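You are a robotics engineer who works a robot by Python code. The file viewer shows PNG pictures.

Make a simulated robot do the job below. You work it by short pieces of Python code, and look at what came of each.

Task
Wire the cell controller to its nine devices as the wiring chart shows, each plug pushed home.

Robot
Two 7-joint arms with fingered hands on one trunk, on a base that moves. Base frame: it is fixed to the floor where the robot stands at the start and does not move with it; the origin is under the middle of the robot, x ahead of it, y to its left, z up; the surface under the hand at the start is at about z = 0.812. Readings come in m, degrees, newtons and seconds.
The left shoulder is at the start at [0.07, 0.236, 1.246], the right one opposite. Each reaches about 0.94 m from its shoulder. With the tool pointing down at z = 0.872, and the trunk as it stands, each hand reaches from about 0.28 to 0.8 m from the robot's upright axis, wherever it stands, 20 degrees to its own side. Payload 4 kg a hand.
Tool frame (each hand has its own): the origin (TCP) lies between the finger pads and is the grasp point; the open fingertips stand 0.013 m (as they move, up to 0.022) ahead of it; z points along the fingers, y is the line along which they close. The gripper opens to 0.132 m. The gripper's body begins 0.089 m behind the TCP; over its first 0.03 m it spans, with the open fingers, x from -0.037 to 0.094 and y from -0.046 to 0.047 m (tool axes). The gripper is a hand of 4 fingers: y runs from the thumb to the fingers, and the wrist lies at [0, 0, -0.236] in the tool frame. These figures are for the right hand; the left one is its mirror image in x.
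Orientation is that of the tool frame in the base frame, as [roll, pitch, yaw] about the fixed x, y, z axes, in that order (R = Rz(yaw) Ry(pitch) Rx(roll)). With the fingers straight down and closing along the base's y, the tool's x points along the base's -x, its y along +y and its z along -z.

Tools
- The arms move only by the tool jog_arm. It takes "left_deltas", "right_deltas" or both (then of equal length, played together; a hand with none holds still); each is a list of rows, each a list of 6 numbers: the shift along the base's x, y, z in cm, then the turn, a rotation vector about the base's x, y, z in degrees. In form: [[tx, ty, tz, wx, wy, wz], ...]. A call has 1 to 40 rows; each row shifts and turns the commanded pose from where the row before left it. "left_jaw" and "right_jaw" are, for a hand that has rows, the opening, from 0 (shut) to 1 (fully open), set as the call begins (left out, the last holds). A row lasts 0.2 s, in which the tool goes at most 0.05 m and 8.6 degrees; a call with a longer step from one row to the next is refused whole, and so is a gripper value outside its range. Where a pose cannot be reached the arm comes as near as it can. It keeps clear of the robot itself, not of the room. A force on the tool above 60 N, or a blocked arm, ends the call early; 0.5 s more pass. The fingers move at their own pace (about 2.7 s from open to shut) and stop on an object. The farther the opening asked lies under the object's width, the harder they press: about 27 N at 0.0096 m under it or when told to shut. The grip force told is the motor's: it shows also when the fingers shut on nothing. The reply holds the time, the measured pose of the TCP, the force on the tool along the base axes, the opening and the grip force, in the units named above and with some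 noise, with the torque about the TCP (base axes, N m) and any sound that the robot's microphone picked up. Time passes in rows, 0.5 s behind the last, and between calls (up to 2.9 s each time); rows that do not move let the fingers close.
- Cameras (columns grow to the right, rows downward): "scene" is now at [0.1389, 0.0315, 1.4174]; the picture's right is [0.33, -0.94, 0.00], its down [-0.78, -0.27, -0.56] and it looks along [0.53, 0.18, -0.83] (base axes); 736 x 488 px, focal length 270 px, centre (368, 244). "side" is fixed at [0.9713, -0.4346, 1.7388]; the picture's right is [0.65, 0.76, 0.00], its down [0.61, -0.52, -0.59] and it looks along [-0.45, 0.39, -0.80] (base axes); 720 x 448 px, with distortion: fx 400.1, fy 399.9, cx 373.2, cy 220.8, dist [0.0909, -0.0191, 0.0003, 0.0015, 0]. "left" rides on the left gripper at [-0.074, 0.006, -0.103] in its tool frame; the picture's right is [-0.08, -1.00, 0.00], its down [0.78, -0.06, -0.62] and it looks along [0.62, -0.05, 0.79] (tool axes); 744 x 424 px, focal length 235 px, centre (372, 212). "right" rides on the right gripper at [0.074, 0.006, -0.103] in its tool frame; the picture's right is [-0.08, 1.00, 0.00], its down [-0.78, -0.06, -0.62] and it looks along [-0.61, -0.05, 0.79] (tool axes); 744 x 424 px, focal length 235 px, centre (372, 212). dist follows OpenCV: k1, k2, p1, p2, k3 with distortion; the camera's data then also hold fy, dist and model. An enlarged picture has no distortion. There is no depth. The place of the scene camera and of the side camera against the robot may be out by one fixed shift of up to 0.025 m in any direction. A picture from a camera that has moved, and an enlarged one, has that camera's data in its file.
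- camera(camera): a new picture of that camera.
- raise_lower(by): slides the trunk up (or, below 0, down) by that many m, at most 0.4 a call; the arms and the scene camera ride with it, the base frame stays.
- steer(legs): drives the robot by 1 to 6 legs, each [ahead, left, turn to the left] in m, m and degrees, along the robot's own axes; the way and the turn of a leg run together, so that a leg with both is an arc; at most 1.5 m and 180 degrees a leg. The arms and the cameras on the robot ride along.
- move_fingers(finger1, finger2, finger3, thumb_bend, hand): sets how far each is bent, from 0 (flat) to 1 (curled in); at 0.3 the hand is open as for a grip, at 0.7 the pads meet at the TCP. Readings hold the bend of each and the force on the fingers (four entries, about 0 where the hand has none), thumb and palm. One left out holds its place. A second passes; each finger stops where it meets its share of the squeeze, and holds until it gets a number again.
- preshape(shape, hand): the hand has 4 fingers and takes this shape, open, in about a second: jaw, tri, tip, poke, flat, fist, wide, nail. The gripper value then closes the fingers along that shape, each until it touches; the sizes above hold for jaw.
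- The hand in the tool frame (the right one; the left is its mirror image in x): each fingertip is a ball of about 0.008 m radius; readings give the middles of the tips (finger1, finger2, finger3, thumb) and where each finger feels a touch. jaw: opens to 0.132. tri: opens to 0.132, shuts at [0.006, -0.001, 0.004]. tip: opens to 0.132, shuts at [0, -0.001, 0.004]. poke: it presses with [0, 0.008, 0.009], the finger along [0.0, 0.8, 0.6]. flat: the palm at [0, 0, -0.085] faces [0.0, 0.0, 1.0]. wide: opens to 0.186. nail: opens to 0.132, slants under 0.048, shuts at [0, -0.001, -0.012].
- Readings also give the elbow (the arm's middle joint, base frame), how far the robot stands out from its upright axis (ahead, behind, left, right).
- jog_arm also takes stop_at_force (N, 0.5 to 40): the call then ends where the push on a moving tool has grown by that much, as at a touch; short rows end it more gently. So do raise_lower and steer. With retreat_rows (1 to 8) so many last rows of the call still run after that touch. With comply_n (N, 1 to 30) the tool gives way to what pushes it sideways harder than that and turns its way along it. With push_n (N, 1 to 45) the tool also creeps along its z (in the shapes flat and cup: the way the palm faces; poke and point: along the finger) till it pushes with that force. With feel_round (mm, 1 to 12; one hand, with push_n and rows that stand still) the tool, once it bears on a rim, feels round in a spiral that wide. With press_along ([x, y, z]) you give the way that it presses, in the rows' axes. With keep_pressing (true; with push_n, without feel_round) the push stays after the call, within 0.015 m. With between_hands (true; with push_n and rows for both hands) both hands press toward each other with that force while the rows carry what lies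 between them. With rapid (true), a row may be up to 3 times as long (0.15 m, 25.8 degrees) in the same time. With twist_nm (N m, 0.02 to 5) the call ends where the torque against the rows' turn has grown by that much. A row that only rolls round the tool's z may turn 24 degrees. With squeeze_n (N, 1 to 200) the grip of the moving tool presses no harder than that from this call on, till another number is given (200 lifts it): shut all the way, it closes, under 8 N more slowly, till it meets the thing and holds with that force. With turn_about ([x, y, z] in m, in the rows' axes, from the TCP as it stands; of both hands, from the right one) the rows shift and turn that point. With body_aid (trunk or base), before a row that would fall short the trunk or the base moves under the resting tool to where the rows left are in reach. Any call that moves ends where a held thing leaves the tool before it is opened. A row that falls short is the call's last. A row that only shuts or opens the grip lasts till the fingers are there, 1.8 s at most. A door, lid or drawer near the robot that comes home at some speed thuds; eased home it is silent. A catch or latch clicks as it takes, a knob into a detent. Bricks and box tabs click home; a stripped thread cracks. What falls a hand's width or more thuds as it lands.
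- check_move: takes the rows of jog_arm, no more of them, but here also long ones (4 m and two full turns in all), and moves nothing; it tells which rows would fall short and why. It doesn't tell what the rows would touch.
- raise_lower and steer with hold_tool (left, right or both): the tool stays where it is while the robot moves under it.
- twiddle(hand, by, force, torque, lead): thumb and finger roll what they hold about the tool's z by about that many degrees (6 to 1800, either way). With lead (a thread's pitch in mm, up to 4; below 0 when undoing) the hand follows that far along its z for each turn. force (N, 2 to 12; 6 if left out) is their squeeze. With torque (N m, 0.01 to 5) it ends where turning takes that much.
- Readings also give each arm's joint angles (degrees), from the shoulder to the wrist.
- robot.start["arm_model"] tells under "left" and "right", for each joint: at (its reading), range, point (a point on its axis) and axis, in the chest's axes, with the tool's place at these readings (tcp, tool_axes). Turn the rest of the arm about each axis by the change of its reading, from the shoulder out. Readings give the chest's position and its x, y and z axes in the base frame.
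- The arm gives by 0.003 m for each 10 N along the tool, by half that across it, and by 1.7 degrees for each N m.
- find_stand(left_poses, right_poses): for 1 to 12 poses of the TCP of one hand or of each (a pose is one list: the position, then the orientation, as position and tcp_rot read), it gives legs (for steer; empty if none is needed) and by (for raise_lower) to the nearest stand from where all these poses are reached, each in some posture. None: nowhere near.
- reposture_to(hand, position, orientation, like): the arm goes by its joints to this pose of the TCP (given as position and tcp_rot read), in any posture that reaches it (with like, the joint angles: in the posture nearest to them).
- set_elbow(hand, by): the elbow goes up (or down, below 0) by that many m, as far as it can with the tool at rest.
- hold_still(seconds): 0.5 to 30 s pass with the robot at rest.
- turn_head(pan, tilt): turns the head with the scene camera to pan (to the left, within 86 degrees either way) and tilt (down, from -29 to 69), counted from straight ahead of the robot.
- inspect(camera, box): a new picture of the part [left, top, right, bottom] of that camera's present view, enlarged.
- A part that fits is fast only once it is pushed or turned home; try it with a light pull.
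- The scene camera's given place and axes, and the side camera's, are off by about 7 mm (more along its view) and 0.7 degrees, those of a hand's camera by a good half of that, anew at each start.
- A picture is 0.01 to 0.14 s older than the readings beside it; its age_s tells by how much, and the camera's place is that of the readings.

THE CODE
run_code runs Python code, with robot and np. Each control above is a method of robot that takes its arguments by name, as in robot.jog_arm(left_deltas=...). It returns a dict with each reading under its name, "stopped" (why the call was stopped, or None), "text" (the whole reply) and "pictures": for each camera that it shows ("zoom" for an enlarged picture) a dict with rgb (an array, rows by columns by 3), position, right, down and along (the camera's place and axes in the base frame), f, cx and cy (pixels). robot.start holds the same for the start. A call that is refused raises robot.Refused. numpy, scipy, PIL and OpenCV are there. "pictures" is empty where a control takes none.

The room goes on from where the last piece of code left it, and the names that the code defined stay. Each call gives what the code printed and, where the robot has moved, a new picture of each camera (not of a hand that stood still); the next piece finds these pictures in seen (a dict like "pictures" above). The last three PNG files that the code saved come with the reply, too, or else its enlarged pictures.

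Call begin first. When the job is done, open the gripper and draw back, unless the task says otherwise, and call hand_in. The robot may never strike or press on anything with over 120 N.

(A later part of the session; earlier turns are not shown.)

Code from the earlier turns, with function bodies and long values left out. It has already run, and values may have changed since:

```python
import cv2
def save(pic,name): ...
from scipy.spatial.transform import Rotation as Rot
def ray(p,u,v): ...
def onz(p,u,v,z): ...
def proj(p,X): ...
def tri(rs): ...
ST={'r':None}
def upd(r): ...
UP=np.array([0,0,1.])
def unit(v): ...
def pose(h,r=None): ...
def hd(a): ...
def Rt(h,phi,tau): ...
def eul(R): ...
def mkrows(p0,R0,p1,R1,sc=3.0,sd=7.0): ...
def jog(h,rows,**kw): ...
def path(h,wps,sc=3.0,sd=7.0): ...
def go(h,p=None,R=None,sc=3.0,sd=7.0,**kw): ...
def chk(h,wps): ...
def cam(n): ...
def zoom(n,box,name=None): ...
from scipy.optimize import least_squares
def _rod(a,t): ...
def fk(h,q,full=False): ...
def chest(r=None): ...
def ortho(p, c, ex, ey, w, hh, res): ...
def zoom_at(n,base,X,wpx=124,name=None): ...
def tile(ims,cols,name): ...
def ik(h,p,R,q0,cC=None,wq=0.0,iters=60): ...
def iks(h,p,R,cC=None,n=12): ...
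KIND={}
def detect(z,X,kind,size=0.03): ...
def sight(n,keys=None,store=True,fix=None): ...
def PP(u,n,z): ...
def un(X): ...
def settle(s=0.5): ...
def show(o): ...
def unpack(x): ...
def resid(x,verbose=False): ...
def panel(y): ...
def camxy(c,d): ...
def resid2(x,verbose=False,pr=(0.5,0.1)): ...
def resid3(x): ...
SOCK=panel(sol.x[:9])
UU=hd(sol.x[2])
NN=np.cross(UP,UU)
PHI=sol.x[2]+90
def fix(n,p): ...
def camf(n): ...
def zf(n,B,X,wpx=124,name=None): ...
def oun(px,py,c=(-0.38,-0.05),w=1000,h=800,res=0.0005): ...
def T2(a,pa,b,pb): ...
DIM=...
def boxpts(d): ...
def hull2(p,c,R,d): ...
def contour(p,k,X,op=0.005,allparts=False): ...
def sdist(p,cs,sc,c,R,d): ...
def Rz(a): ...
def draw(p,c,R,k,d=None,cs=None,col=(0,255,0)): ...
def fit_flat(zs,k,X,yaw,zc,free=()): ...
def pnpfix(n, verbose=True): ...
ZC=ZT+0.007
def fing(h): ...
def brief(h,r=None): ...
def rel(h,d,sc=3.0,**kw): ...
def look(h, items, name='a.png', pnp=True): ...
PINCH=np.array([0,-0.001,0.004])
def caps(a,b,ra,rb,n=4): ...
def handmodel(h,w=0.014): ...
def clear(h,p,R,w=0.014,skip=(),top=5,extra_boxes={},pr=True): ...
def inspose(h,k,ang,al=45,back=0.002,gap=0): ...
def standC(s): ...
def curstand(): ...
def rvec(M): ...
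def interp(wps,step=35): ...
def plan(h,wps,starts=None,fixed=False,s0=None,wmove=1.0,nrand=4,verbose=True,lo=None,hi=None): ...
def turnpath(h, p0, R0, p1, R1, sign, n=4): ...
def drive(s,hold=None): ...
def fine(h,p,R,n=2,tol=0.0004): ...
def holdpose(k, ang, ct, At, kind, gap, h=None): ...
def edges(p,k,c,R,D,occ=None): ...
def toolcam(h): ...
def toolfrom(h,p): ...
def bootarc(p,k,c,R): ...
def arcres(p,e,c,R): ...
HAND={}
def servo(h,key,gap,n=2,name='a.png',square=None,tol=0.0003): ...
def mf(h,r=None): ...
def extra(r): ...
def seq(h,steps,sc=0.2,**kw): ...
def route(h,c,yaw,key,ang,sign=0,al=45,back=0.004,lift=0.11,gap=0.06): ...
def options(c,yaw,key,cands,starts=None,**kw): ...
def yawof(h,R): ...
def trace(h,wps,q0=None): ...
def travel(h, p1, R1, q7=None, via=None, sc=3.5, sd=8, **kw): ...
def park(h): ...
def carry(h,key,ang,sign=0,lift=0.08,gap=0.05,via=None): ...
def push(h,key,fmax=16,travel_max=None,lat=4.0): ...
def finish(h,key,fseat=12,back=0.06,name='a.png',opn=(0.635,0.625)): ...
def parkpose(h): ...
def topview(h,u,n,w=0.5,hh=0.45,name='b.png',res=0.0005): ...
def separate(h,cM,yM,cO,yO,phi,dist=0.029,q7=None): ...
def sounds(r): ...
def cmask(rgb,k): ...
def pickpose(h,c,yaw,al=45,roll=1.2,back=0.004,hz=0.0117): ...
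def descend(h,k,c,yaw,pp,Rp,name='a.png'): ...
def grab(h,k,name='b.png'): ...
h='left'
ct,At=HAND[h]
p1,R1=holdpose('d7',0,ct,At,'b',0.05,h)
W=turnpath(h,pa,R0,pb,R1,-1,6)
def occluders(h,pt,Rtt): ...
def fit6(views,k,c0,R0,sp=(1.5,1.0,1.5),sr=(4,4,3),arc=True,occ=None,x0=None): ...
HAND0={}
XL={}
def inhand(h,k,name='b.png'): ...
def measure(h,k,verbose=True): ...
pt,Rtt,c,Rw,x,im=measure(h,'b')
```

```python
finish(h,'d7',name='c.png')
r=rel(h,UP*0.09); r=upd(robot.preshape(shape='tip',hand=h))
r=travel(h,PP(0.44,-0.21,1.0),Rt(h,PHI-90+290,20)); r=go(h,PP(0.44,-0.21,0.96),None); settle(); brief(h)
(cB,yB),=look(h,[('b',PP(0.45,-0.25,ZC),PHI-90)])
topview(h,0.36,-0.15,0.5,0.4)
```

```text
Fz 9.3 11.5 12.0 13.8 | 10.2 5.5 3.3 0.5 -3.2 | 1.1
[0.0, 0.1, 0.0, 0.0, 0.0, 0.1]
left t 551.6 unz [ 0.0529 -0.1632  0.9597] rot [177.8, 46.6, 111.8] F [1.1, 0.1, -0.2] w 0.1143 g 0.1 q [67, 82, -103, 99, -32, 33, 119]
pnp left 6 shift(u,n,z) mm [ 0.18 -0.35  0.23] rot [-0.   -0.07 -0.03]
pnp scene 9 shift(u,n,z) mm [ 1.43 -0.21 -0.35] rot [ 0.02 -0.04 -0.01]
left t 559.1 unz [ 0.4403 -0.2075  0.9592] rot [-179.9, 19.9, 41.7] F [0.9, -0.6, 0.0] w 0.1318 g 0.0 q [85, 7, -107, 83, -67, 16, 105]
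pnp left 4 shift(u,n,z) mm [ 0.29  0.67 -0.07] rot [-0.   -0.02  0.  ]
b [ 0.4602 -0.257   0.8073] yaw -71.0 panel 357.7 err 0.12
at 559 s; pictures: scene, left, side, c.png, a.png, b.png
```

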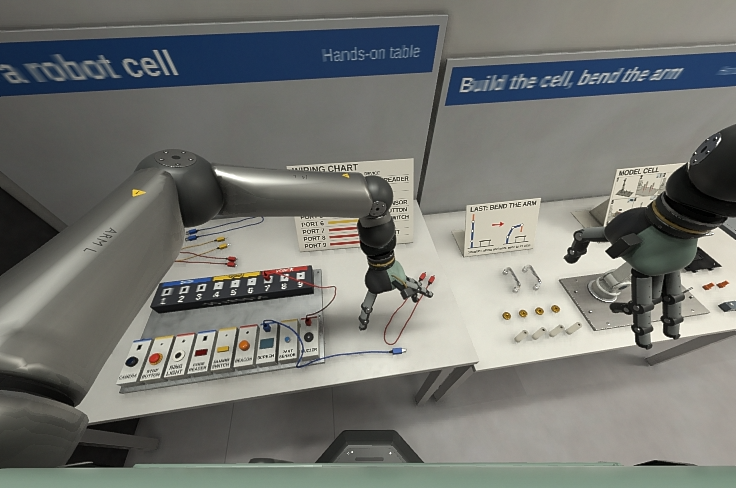

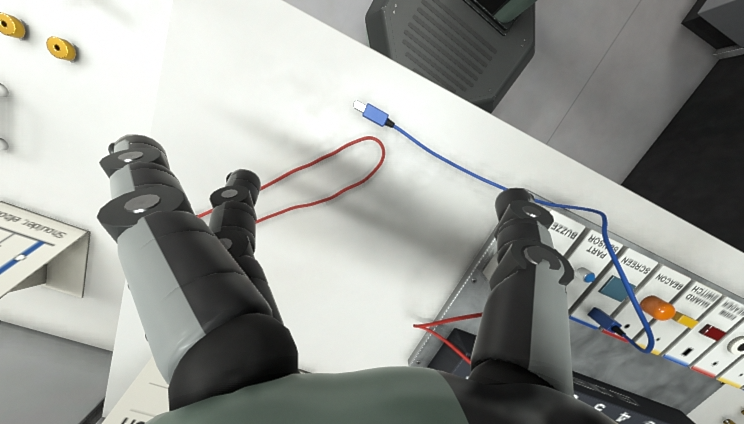

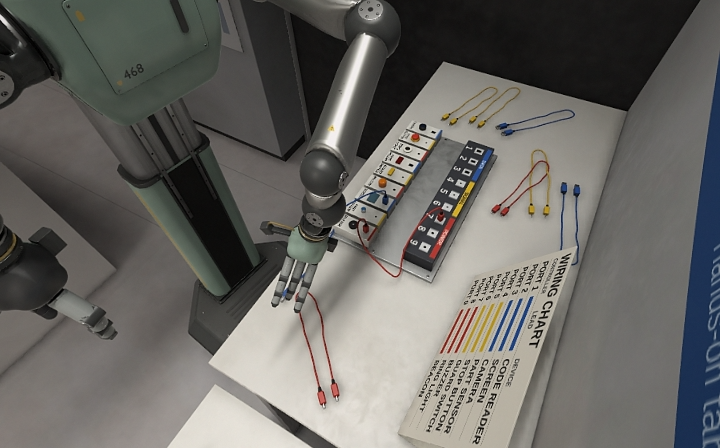

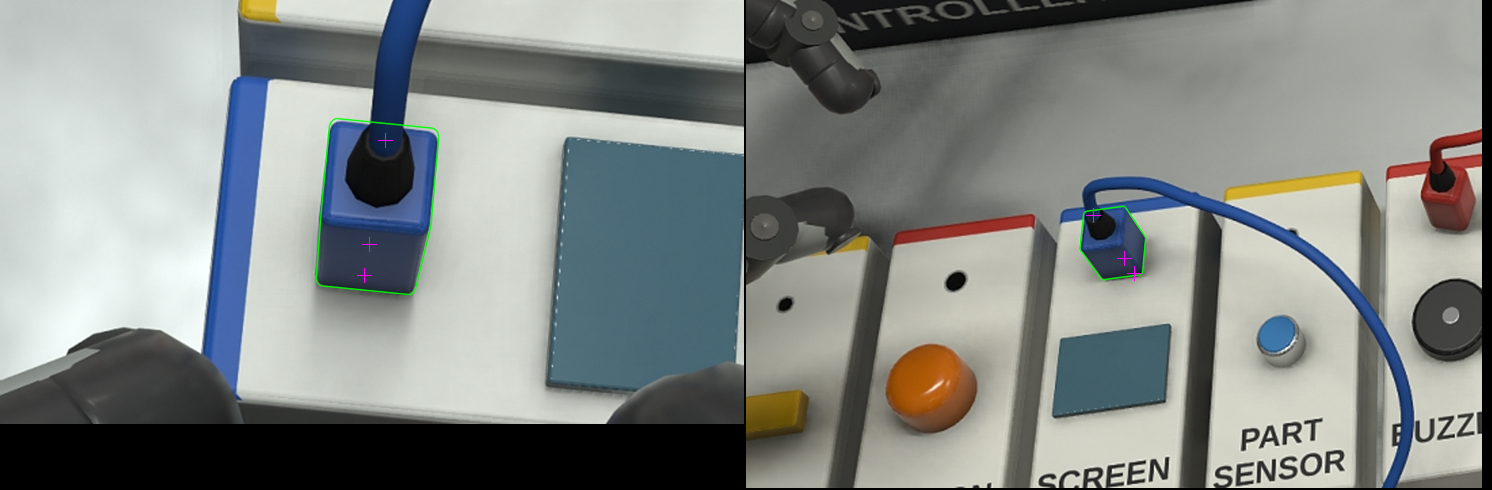

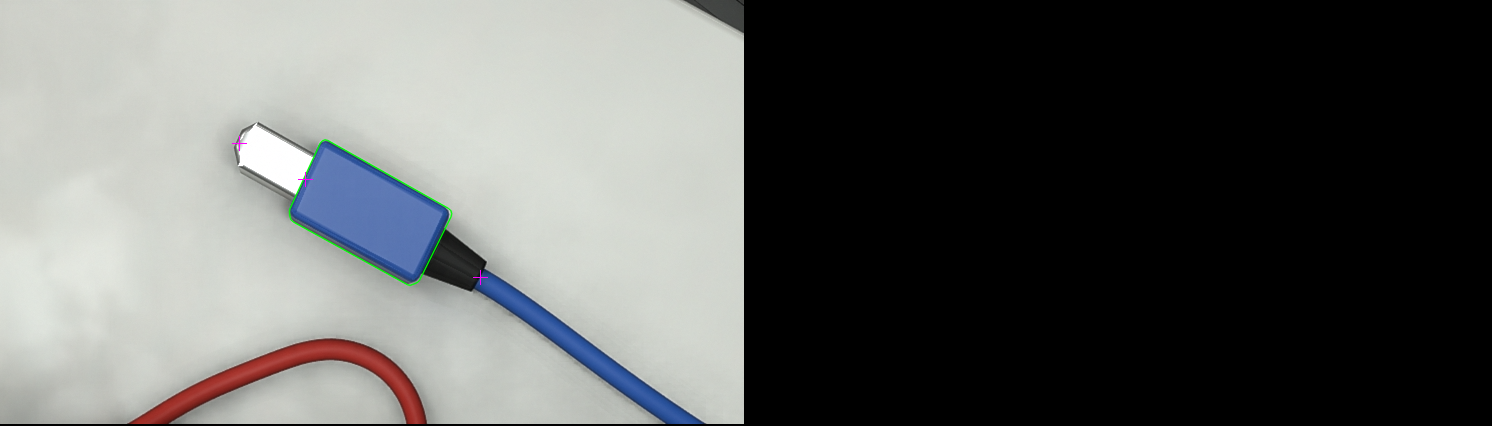

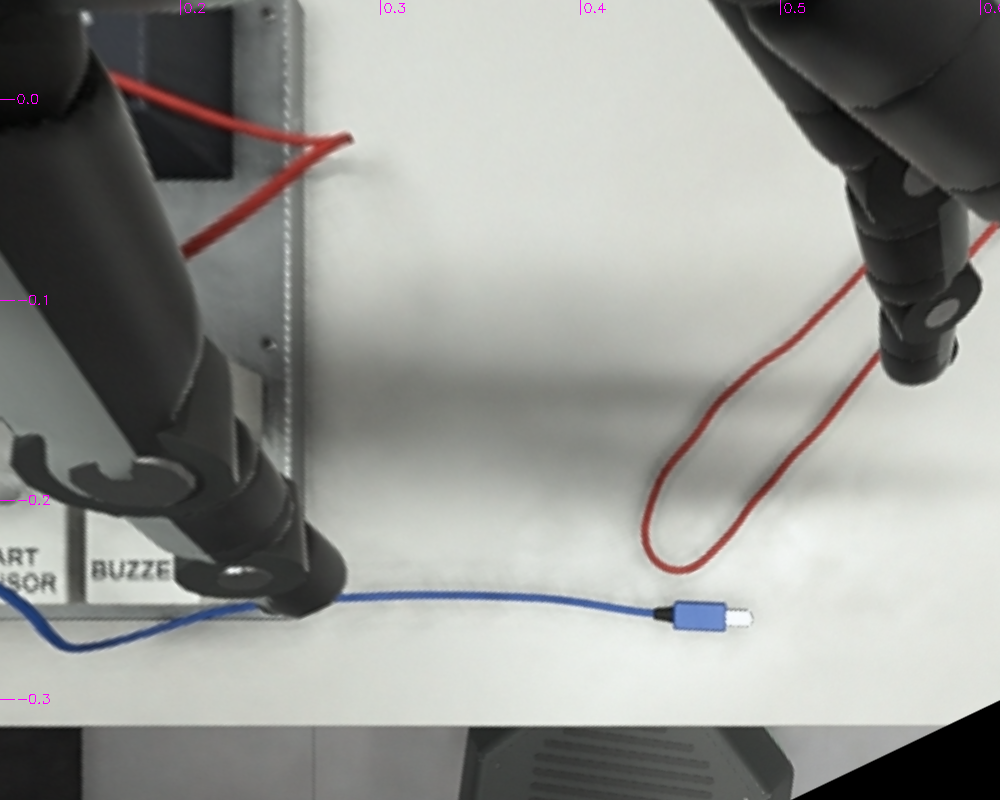

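```python
O=options(cB,yB,'p2',[('left',90,1),('left',90,-1),('left',270,0)],starts=[[60,15,-115,80,-5,-15,-15],[40,15,-90,80,-20,-20,-40]])
```

```text
== left 90 1
   pick plate/cam 46, dev9/cam 53 | ins ctrl/ttip 8, ctrl/ftip 8, ctrl/outer 11, ctrl/fing 18
   cost 0.6 stand [  0.36  -0.71 -34.02   1.45] margin 28 [27, 54, -84, 88, -6, 4, -48] [14, 78, -100, 55, 31, -5, -140]
   cost 0.6 stand [  0.32  -0.76 -34.81   1.45] margin 26 [39, 49, -93, 79, -6, 7, -41] [31, 75, -113, 54, 25, -6, -138]
== left 90 -1
   pick plate/cam 46, dev9/cam 53 | ins ctrl/ttip 8, ctrl/ftip 8, ctrl/outer 11, ctrl/fing 18
   cost 0.7 stand [ 0.35 -0.66  1.32  1.39] margin 30 [42, 21, -85, 80, -36, -4, -57] [14, 38, -6, 68, -32, -24, 131]
   cost 0.7 stand [ 0.35 -0.66  1.52  1.4 ] margin 32 [44, 21, -91, 80, -32, -2, -55] [14, 40, -9, 68, -31, -22, 133]
== left 270 0
   pick plate/cam 46, dev9/cam 53 | ins ctrl/outer 3, ctrl/ttip 8, ctrl/ftip 8, ctrl/fing 18
   cost 45.5 stand [ -0.19  -0.68 -45.     1.26] margin 0 [74, -9, -117, 32, -17, 8, 9] [74, 37, -147, 16, 42, 112, 147]
   cost 45.5 stand [ -0.19  -0.68 -45.     1.26] margin 0 [74, -9, -117, 32, -17, 8, 9] [74, 37, -147, 16, 42, 112, 147]
at 559 s; pictures: none, as the robot has not moved
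```

```python
Rs=Rt(h,PHI-90+270,0); X=PP(0.455,-0.2335,0.8)
r=travel(h,X+UP*0.10,Rs,jaw=0.035); settle(1.5); r=go(h,X+UP*0.035,Rs,sc=1.5); fine(h,X+UP*0.028,Rs,n=1); brief(h)
r=jog(h,[[0,0,-0.1,0,0,0]]*15,stop_at_force=1.5); settle(); brief(h)
r=jog(h,[[0,0,-0.06,0,0,0]]*2+[[0]*6]*3); print(mf(h))
r=rel(h,NN*0.035-UU*0.005,sc=0.3,stop_at_force=6); r=rel(h,UP*0.08,sc=1.5)
r=travel(h,PP(0.44,-0.21,0.95),Rt(h,PHI-90+280,20),jaw=0.7); settle()
(cB,yB),=look(h,[('b',cB,yB)])
```

```text
left t 565.6 unz [ 0.4546 -0.234   0.8287] rot [-179.6, 0.0, 21.1] F [0.7, -0.8, -0.6] w 0.0048 g 0.0 q [77, -7, -122, 79, -58, -8, 96]
   >> stopped in row 13 (left hand): the force on the tool changed by as much as was asked; the commanded pose now lies on the row's line, as far along as the tool got
left t 569.1 unz [ 0.4547 -0.2349  0.8179] rot [-179.6, 0.0, 21.1] F [0.6, 0.0, 0.9] w 0.004 g 0.1 q [74, -7, -122, 76, -58, -9, 93]
[0.0024 0.4178 2.75  ]
pnp left 6 shift(u,n,z) mm [ 1.27 -0.54 -0.22] rot [-0.03 -0.11  0.01]
b [ 0.4602 -0.2571  0.8073] yaw -70.9 panel 357.8 err 0.12
at 577 s; pictures: scene, left, side, a.png
```

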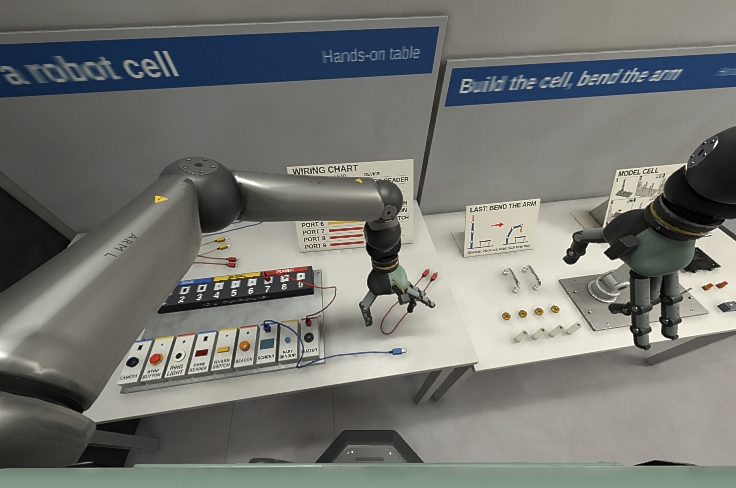

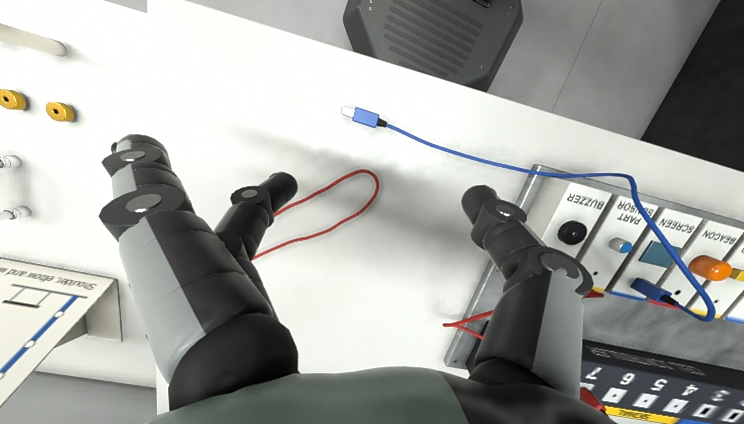

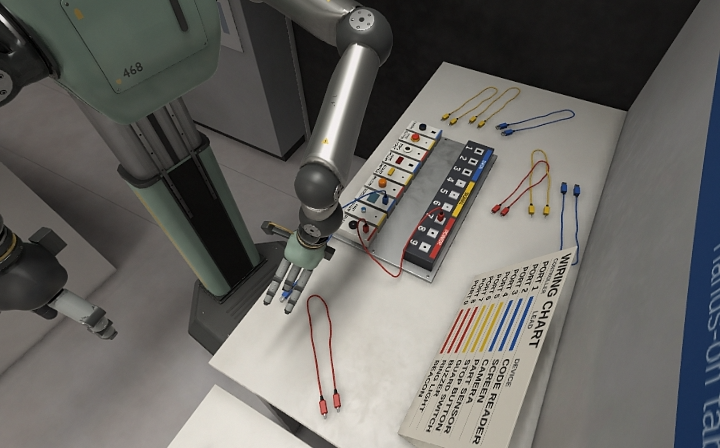

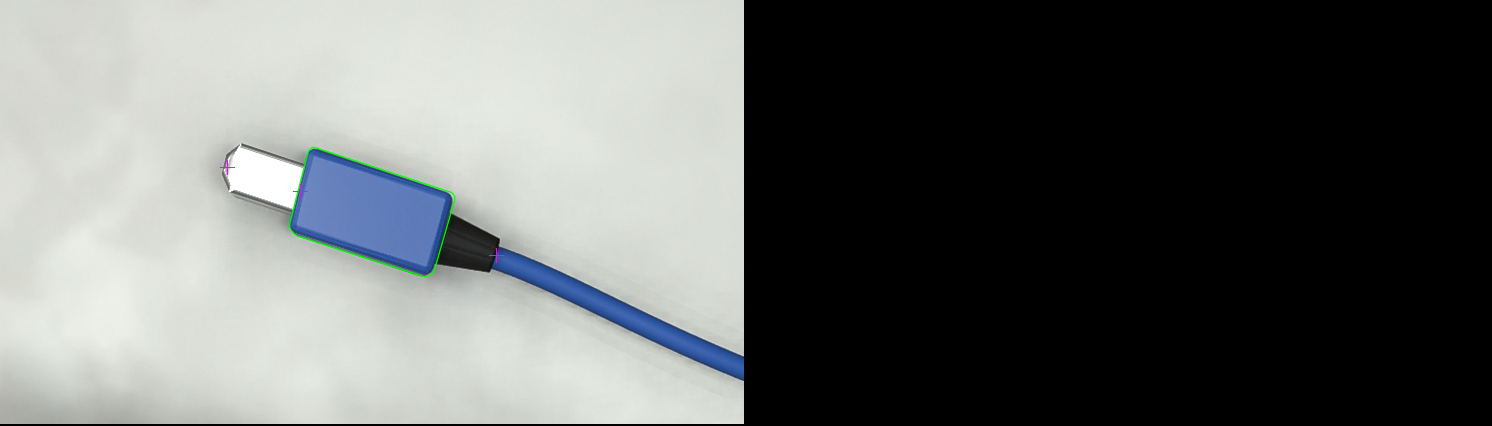

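```python
drive([0.34,-0.66,0,1.39],hold='left')
pp,Rp=pickpose(h,cB,yB)
r=travel(h,pp+UP*0.12,Rp,q7=-40,jaw=0.18); brief(h)
pi_,Ri=inspose(h,'p2',90,back=0.004)
pm=PP(0.15,-0.11,1.08)
Wr=turnpath(h,pp,Rp,pi_,Ri,-1,6)
W=[(pp+UP*0.13-UU*0.06,Rp),(PP(0.33,-0.22,1.0),Wr[0][1]),(PP(0.25,-0.17,1.05),Wr[1][1]),(pm,Wr[2][1]),(PP(0.03,-0.06,1.07),Wr[3][1]),(PP(-0.08,-0.02,1.02),Wr[4][1]),(pi_+UP*0.06,Ri)]
chk(h,[(pp,Rp)]+W+[(pi_,Ri)])
ok=descend(h,'b',cB,yB,pp,Rp); brief(h); print(ok)
if ok: grab(h,'b')
```

```text
stand [ 0.3399 -0.6584  0.0586  1.3906]
left t 583.0 unz [ 0.4521 -0.2595  0.9352] rot [178.2, -45.3, -69.4] F [0.3, 0.3, 0.4] w 0.0241 g 0.1 q [82, 21, -126, 105, -9, -3, -18]
every row is in reach
left fingertips at the last pose, as now bent (base frame): [[0.456, 0.441, 0.899], [0.478, 0.366, 0.873], [0.422, 0.433, 0.869], [0.493, 0.327, 0.874]]
seen off [ 0.2  0.7 -0.3  0.3 -0.   0.9] lateral fix -0.8 height 22.1
   >> stopped in row 14 (left hand): the force on the tool changed by as much as was asked; the commanded pose now lies on the row's line, as far along as the tool got
touch dz mm -1.0
F [-0.9  0.2  2.6] [0.0, 0.0, 0.1, 0.1, 3.0, 0.1] [None, None, None, [-0.0057, -0.0237, 0.0146]]
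left t 594.0 unz [ 0.4521 -0.2583  0.8141] rot [178.8, -45.0, -69.9] F [-0.7, 1.4, 2.7] w 0.0229 g 0.1 q [65, 17, -124, 85, -7, 2, -32]
True
tip w 0.0094 g 11.9 [[-0.023, 0.0787, 0.0043], [-0.0001, 0.013, 0.0054], [0.0219, 0.0778, 0.0044], [0.0002, -0.0136, 0.0024]] [0.26, 0.67, 0.26, 0.67] [0.0, 12.2, 0.0, 0.0, 12.3, 0.0]
tip w 0.0094 g 12.5 [[-0.023, 0.0787, 0.0043], [-0.0001, 0.013, 0.0054], [0.0219, 0.0778, 0.0044], [0.0002, -0.0136, 0.0024]] [0.26, 0.67, 0.26, 0.67] [0.0, 12.2, 0.0, 0.1, 12.2, 0.0]
fingers w 0.1052 g 11.3 [[-0.0228, 0.1027, -0.0132], [-0.0001, 0.013, 0.0054], [0.023, 0.1001, -0.0098], [0.0002, -0.0136, 0.0024]] [0.0, 0.67, 0.02, 0.67] [0.1, 11.2, 0.0, 0.0, 11.4, 0.0]
fit [ 0.2 -2.   0.6  1.1  0.8  1.3] pinch in plug axes [-4.2  1.8  4. ]
at 600 s; pictures: scene, right, left, side, a.png, b.png
```

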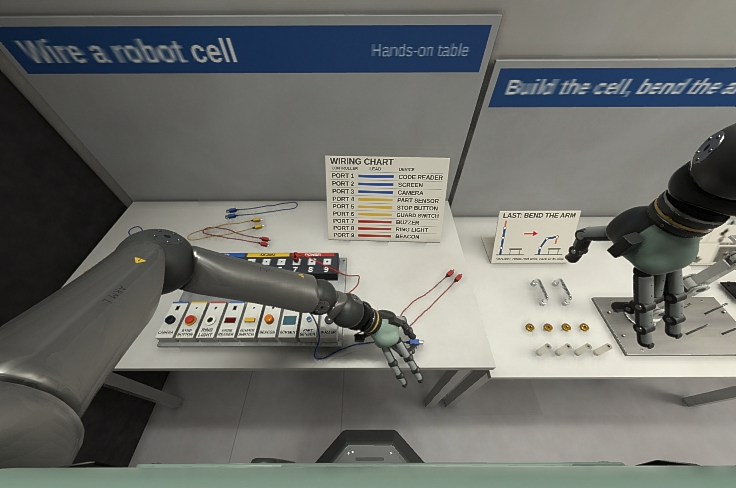

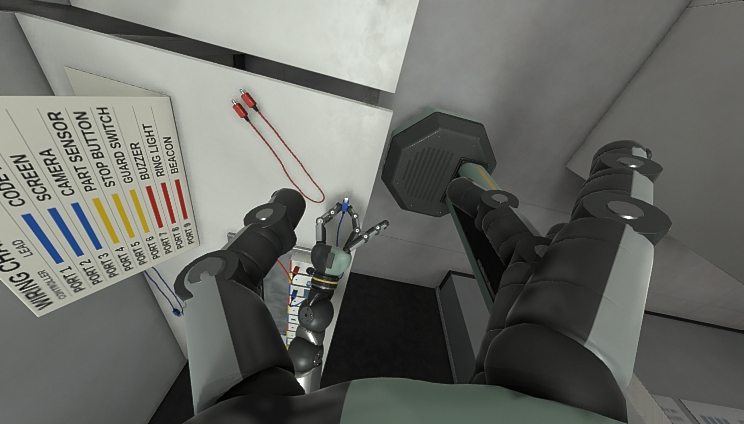

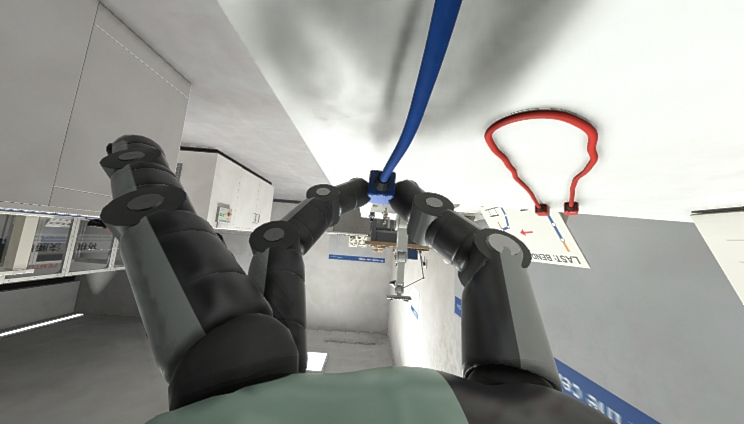

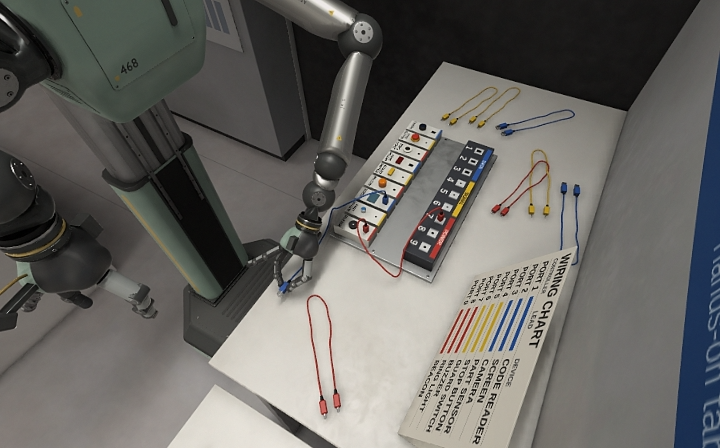

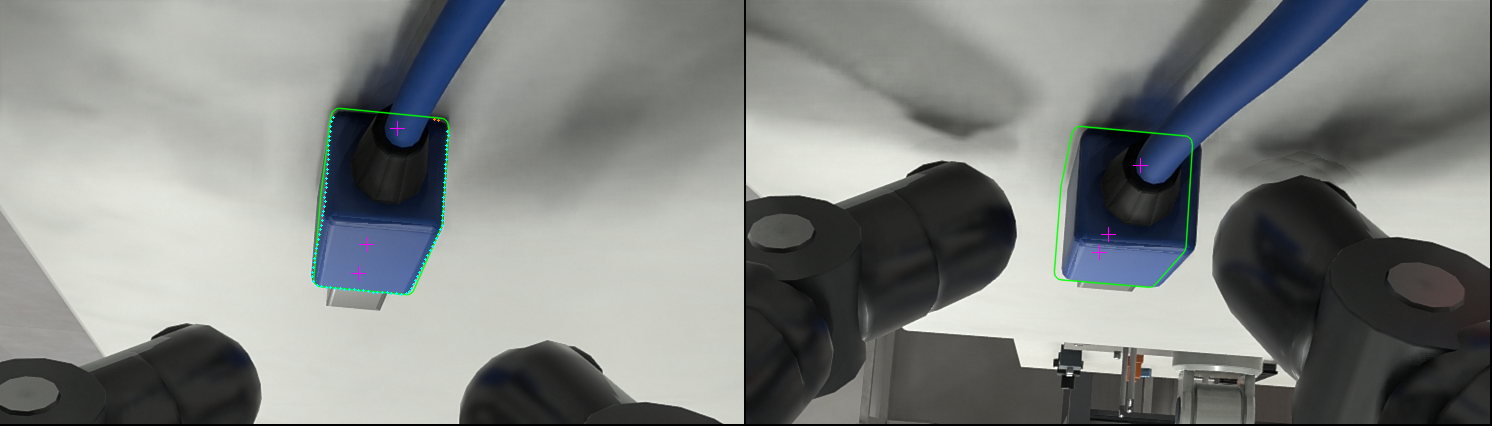

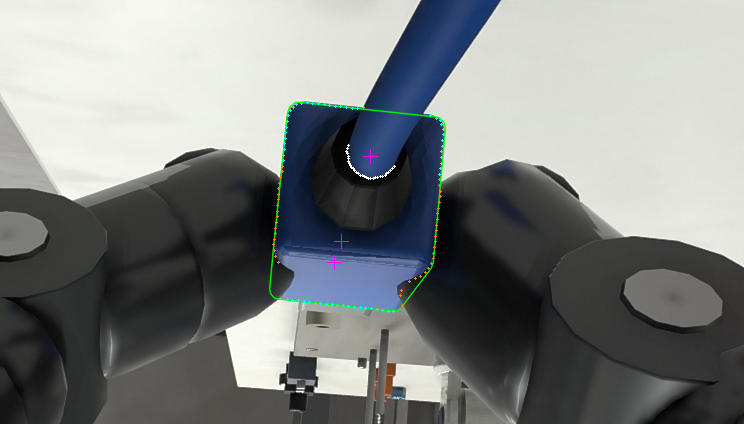

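```python
r=jog(h,path(h,W[:4],sc=2,sd=6)); settle(1); brief(h); print(mf(h))
z=zoom('scene',[180,210,400,380],'a.png'); z=zoom('side',[300,130,480,300],'b.png')
```

```text
left t 607.8 unz [ 0.1506 -0.11    1.0811] rot [145.8, 0.2, 65.5] F [0.1, -0.2, -0.3] w 0.1052 g 10.5 q [92, 63, -103, 118, -46, -8, 95]
[-0.0879 -0.1697 -0.28  ]
at 608 s; pictures: scene, left, side, a.png, b.png
```

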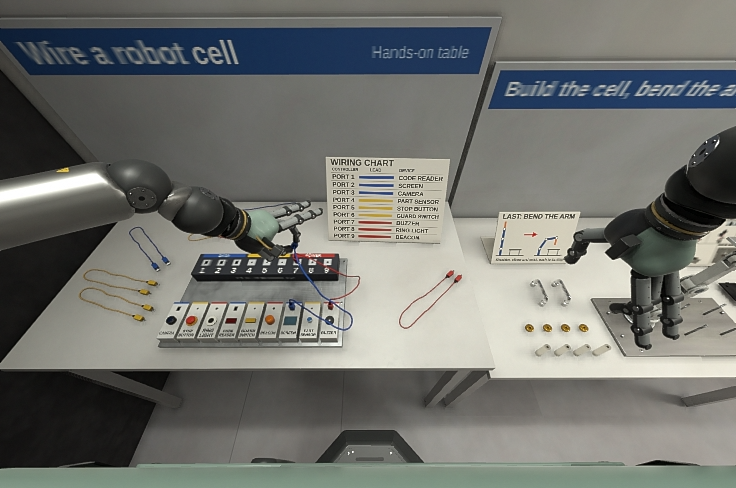

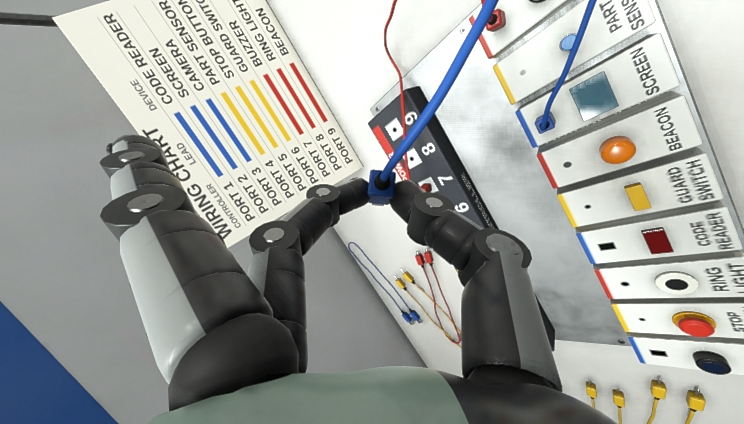

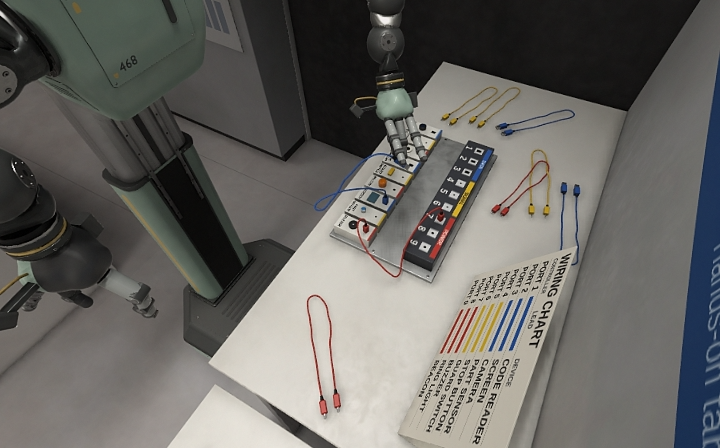

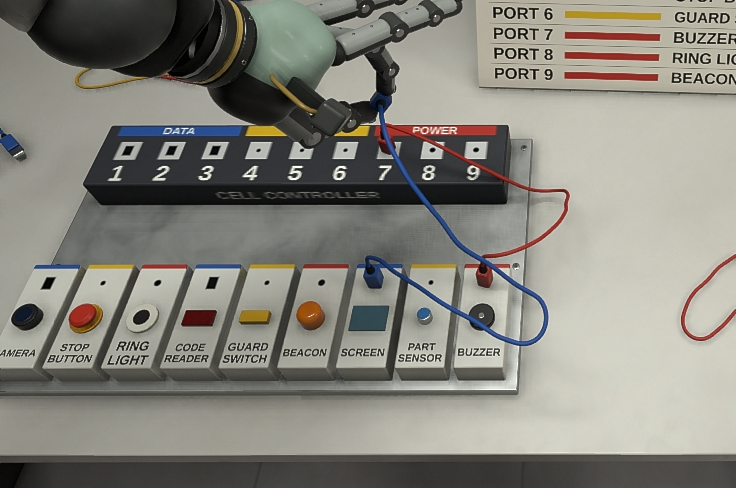

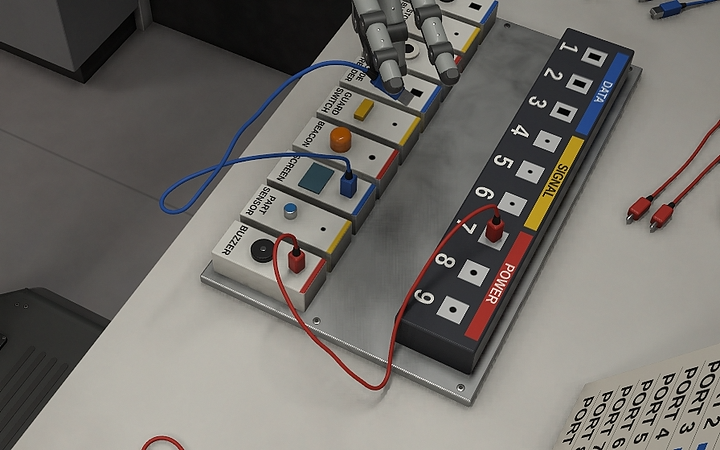

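```python
p1,R1=holdpose('p2',90,*HAND[h],'b',0.05,h)
r=jog(h,path(h,W[4:6]+[(p1,R1)],sc=2,sd=6)); settle(1); brief(h); print(mf(h)); fing(h)
z=zoom('scene',[160,200,380,370],'a.png'); z=zoom('side',[320,110,500,280],'b.png')
```

```text
left t 614.0 unz [-0.1512 -0.0066  0.9257] rot [178.0, 44.3, -161.4] F [-0.3, -1.2, -0.5] w 0.1052 g 11.7 q [38, 66, -64, 82, -18, -16, 172]
[-0.1231  0.0696 -0.17  ]
fingers w 0.1052 g 11.7 [[-0.0228, 0.1027, -0.0132], [-0.0001, 0.013, 0.0054], [0.023, 0.1001, -0.0098], [0.0002, -0.0136, 0.0024]] [0.0, 0.67, 0.02, 0.67] [0.0, 10.9, 0.1, 0.0, 11.1, 0.1]
at 614 s; pictures: scene, left, side, a.png, b.png
```

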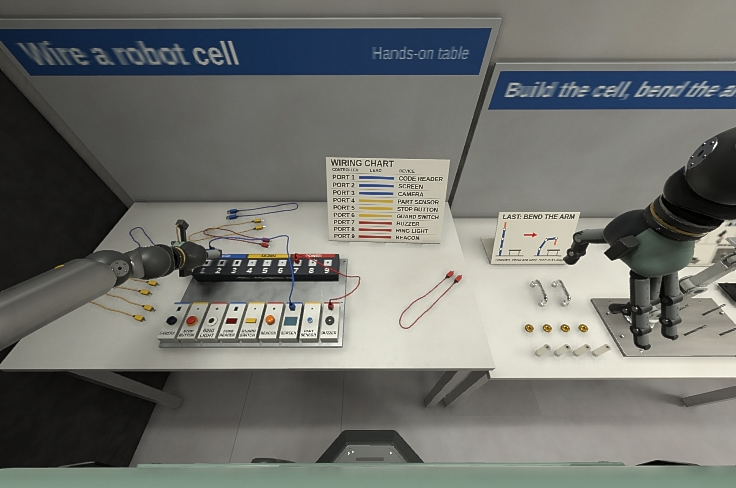

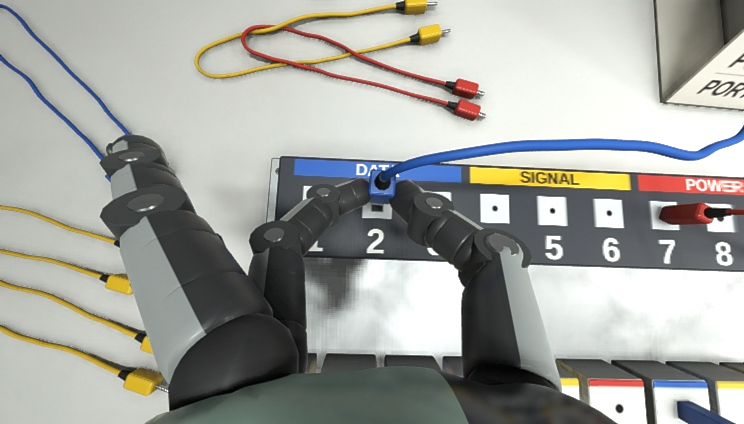

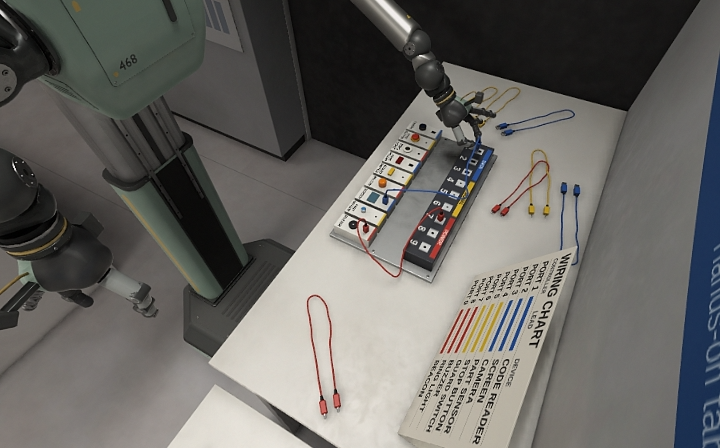

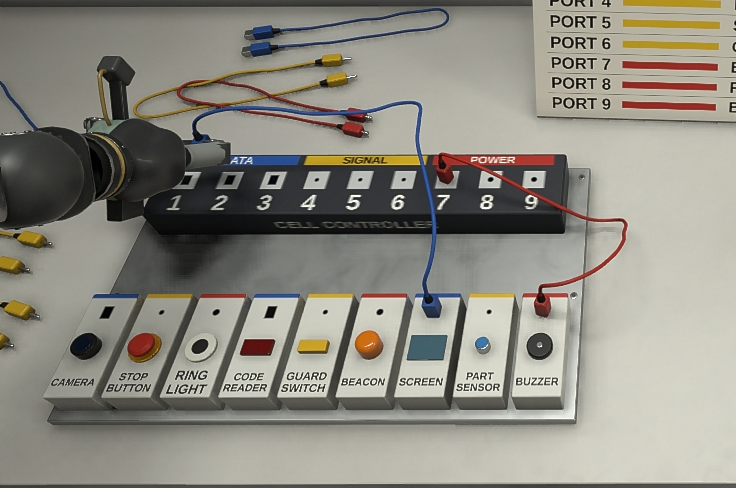

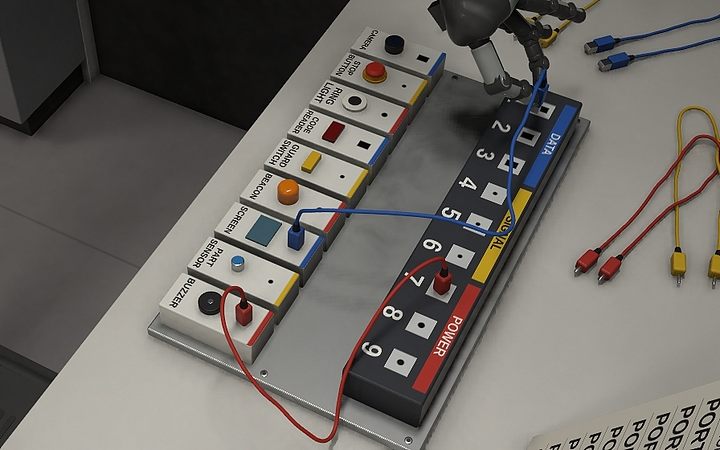

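```python
print(ST['r']['left_elbow'])
r=upd(robot.set_elbow(hand=h,by=-0.08)); extra(r); brief(h); print(un(np.array(r['left_elbow'])))
e=servo(h,'p2',0.016,n=1); e=servo(h,'p2',0.004,n=3,tol=0.0004); clear(h,*pose(h)); brief(h)
```

```text
[0.0214, 0.2224, 1.2766]
left t 615.6 unz [-0.1508 -0.0066  0.9258] rot [178.0, 44.3, -161.5] F [0.3, 0.0, 0.4] w 0.1052 g 10.9 q [14, 54, -20, 81, -31, -23, 152]
[-0.173  -0.5126  1.1945]
pnp left 4 shift(u,n,z) mm [ 0.66 -0.37 -1.1 ] rot [0.01 0.04 0.  ]
fit d [-0.1  0.5 -1.3 -1.8 -7.2 -2.5] tip err mm [-2.19 -2.15 37.06] tilt u,n [-3.  -6.9] twist -1.9
fit d [ -0.2   0.7  -2.8  -1.9 -15.2  -2.5] tip err mm [ 1.4  -2.64 16.38] tilt u,n [ 0.1 -7.9] twist 0.1
pnp left 3 shift(u,n,z) mm [ 1.73 -0.45  0.49] rot [-0.02 -0.   -0.05]
fit d [ -0.2   0.7  -2.8  -1.7 -15.1  -2.4] tip err mm [ 1.39 -2.61 16.36] tilt u,n [ 0.1 -7.9] twist -0.0
fit d [ -0.2   0.5  -2.7  -1.3 -14.   -1.8] tip err mm [0.5  0.93 3.96] tilt u,n [0.8 1. ] twist -0.6
fit d [ -0.2   0.9  -3.4  -2.6 -19.1  -3.5] tip err mm [-0.42 -2.77  5.21] tilt u,n [-1.8 -5.2] twist 1.4
fit d [-0.1  1.1 -1.9 -1.3 -8.6 -4.7] tip err mm [0.5  3.81 3.09] tilt u,n [-1.1 10.2] twist -0.4
clear: ctrl/outer 10.3, ctrl/ftip 22.0, ctrl/ttip 22.5, ctrl/fing 26.5, ctrl/thumb 29.4
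left t 622.7 unz [-0.1505 -0.0114  0.8904] rot [-174.4, 62.9, -153.8] F [-0.1, -0.2, -0.4] w 0.1052 g 10.6 q [3, 46, -19, 75, -5, -4, 142]
at 623 s; pictures: scene, left, side, a.png
```

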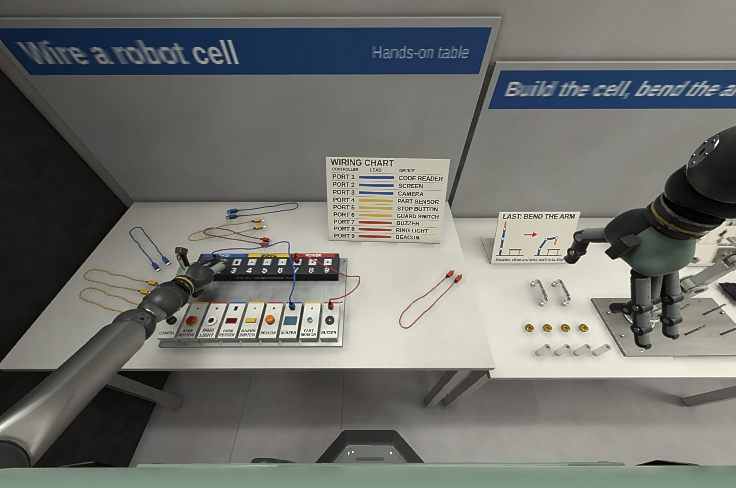

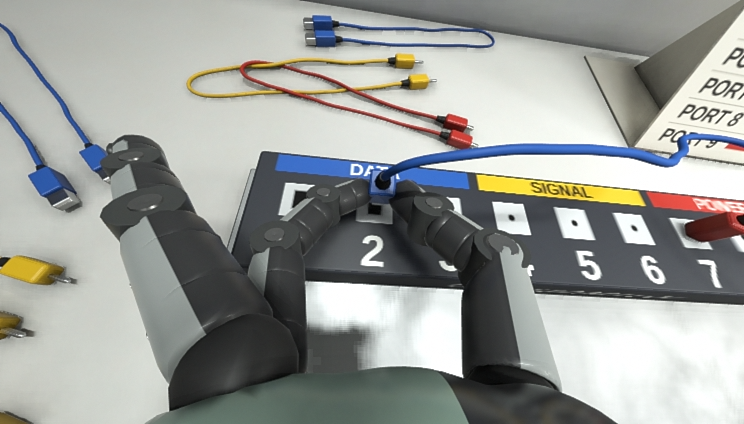

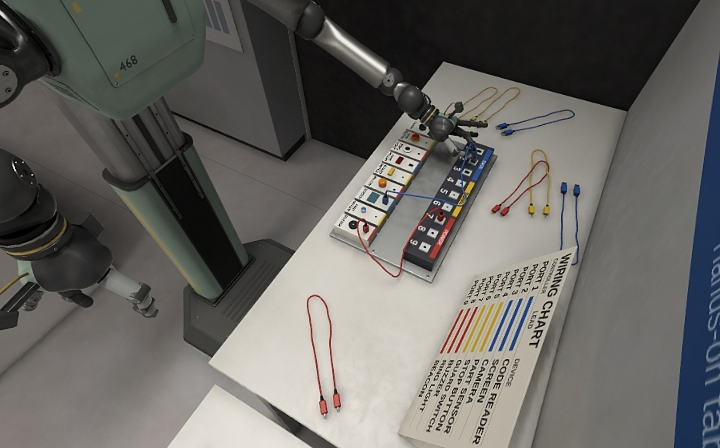

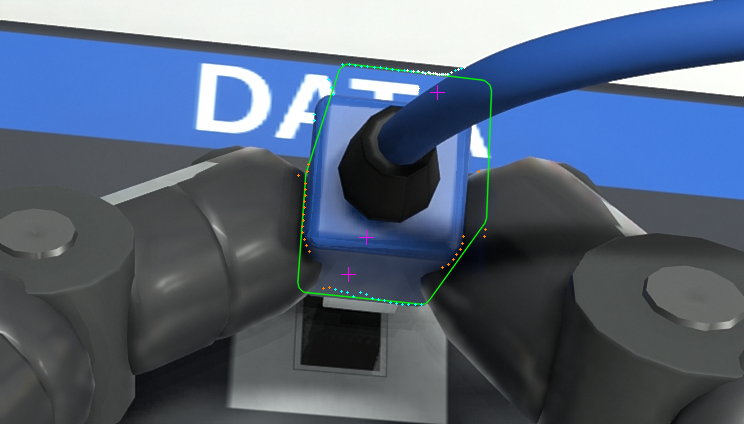

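```python
p1,R1=holdpose('p2',90,*HAND0[h],'b',0.05,h)
r=rel(h,UP*0.03,sc=1); r=go(h,p1-NN*0.075+UP*0.01,R1,sc=1.5,sd=4); settle(1); brief(h)
XL[h]=None; pt,Rtt,c,Rw,x,im=measure(h,'b'); print(x); save({'rgb':im},'b.png')
def servo(h,key,gap,n=2,name='a.png',tol=0.0004,refit=False):
    k=KIND[key]; d=DIM[k]
    for i in range(n+1):
        settle(); ap,m=pnpfix(h,i==0); B=ap(camf(h)); pt,Rtt=toolfrom(h,B); ct,At=HAND[h]; c=pt+Rtt@ct; Rw=Rtt@At
        z=ap(zf(h,B,c,124)); im=draw(z,c,Rw,k); x=np.zeros(6)
        if refit:
            c2,R2,x,ims=fit6([z],k,c,Rw,sp=(0.3,0.7,0.7),sr=(1.5,2,1.5),occ=occluders(h,pt,Rtt))
            if np.abs(x[:3]).max()<1.2 and np.abs(x[3:]).max()<3: c,Rw,im=c2,R2,ims[0]
            else: print('refit refused',x.round(1))
        a=Rw[:,0]; tip=c+a*(d['L']/2+d['pin']); e=un(tip)-un(SOCK[key])
        ax=np.cross(a,-UP); Rc=Rot.from_rotvec(ax).as_matrix(); tw=0
        if k=='b':
            y=Rc@Rw[:,1]; tw=(np.degrees(np.arctan2(y@NN,y@UU))+45)%90-45; Rc=Rz(-tw)@Rc
        print('pts',m,'fit',x.round(1),'tip err mm',(e*1000).round(2),'tilt u,n',np.degrees([a@UU,a@NN]).round(1),'twist',round(tw,1))
        if i==n or (np.hypot(e[0],e[1])<tol and abs(e[2]-gap)<0.001 and np.linalg.norm(ax)<0.014 and abs(tw)<0.8): break
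        ctgt=SOCK[key]+UP*(gap+d['L']/2+d['pin']); p1=ctgt+Rc@(pt-c)
        jog(h,mkrows(pt,Rtt,p1,Rc@Rtt,0.8,3))
    save({'rgb':im},name); return e
```

```text
left t 626.7 unz [-0.1494 -0.082   0.9382] rot [178.1, 44.2, -161.0] F [-0.1, -1.0, 0.0] w 0.1052 g 10.7 q [-5, 63, -12, 96, -26, -23, 160]
pnp left 9 shift(u,n,z) mm [0.66 0.51 0.12] rot [ 0.02 -0.05  0.01]
[-0.2611  0.3356 -0.3276 -1.3521 -1.5407 -0.3902]
at 627 s; pictures: scene, left, side, b.png
```

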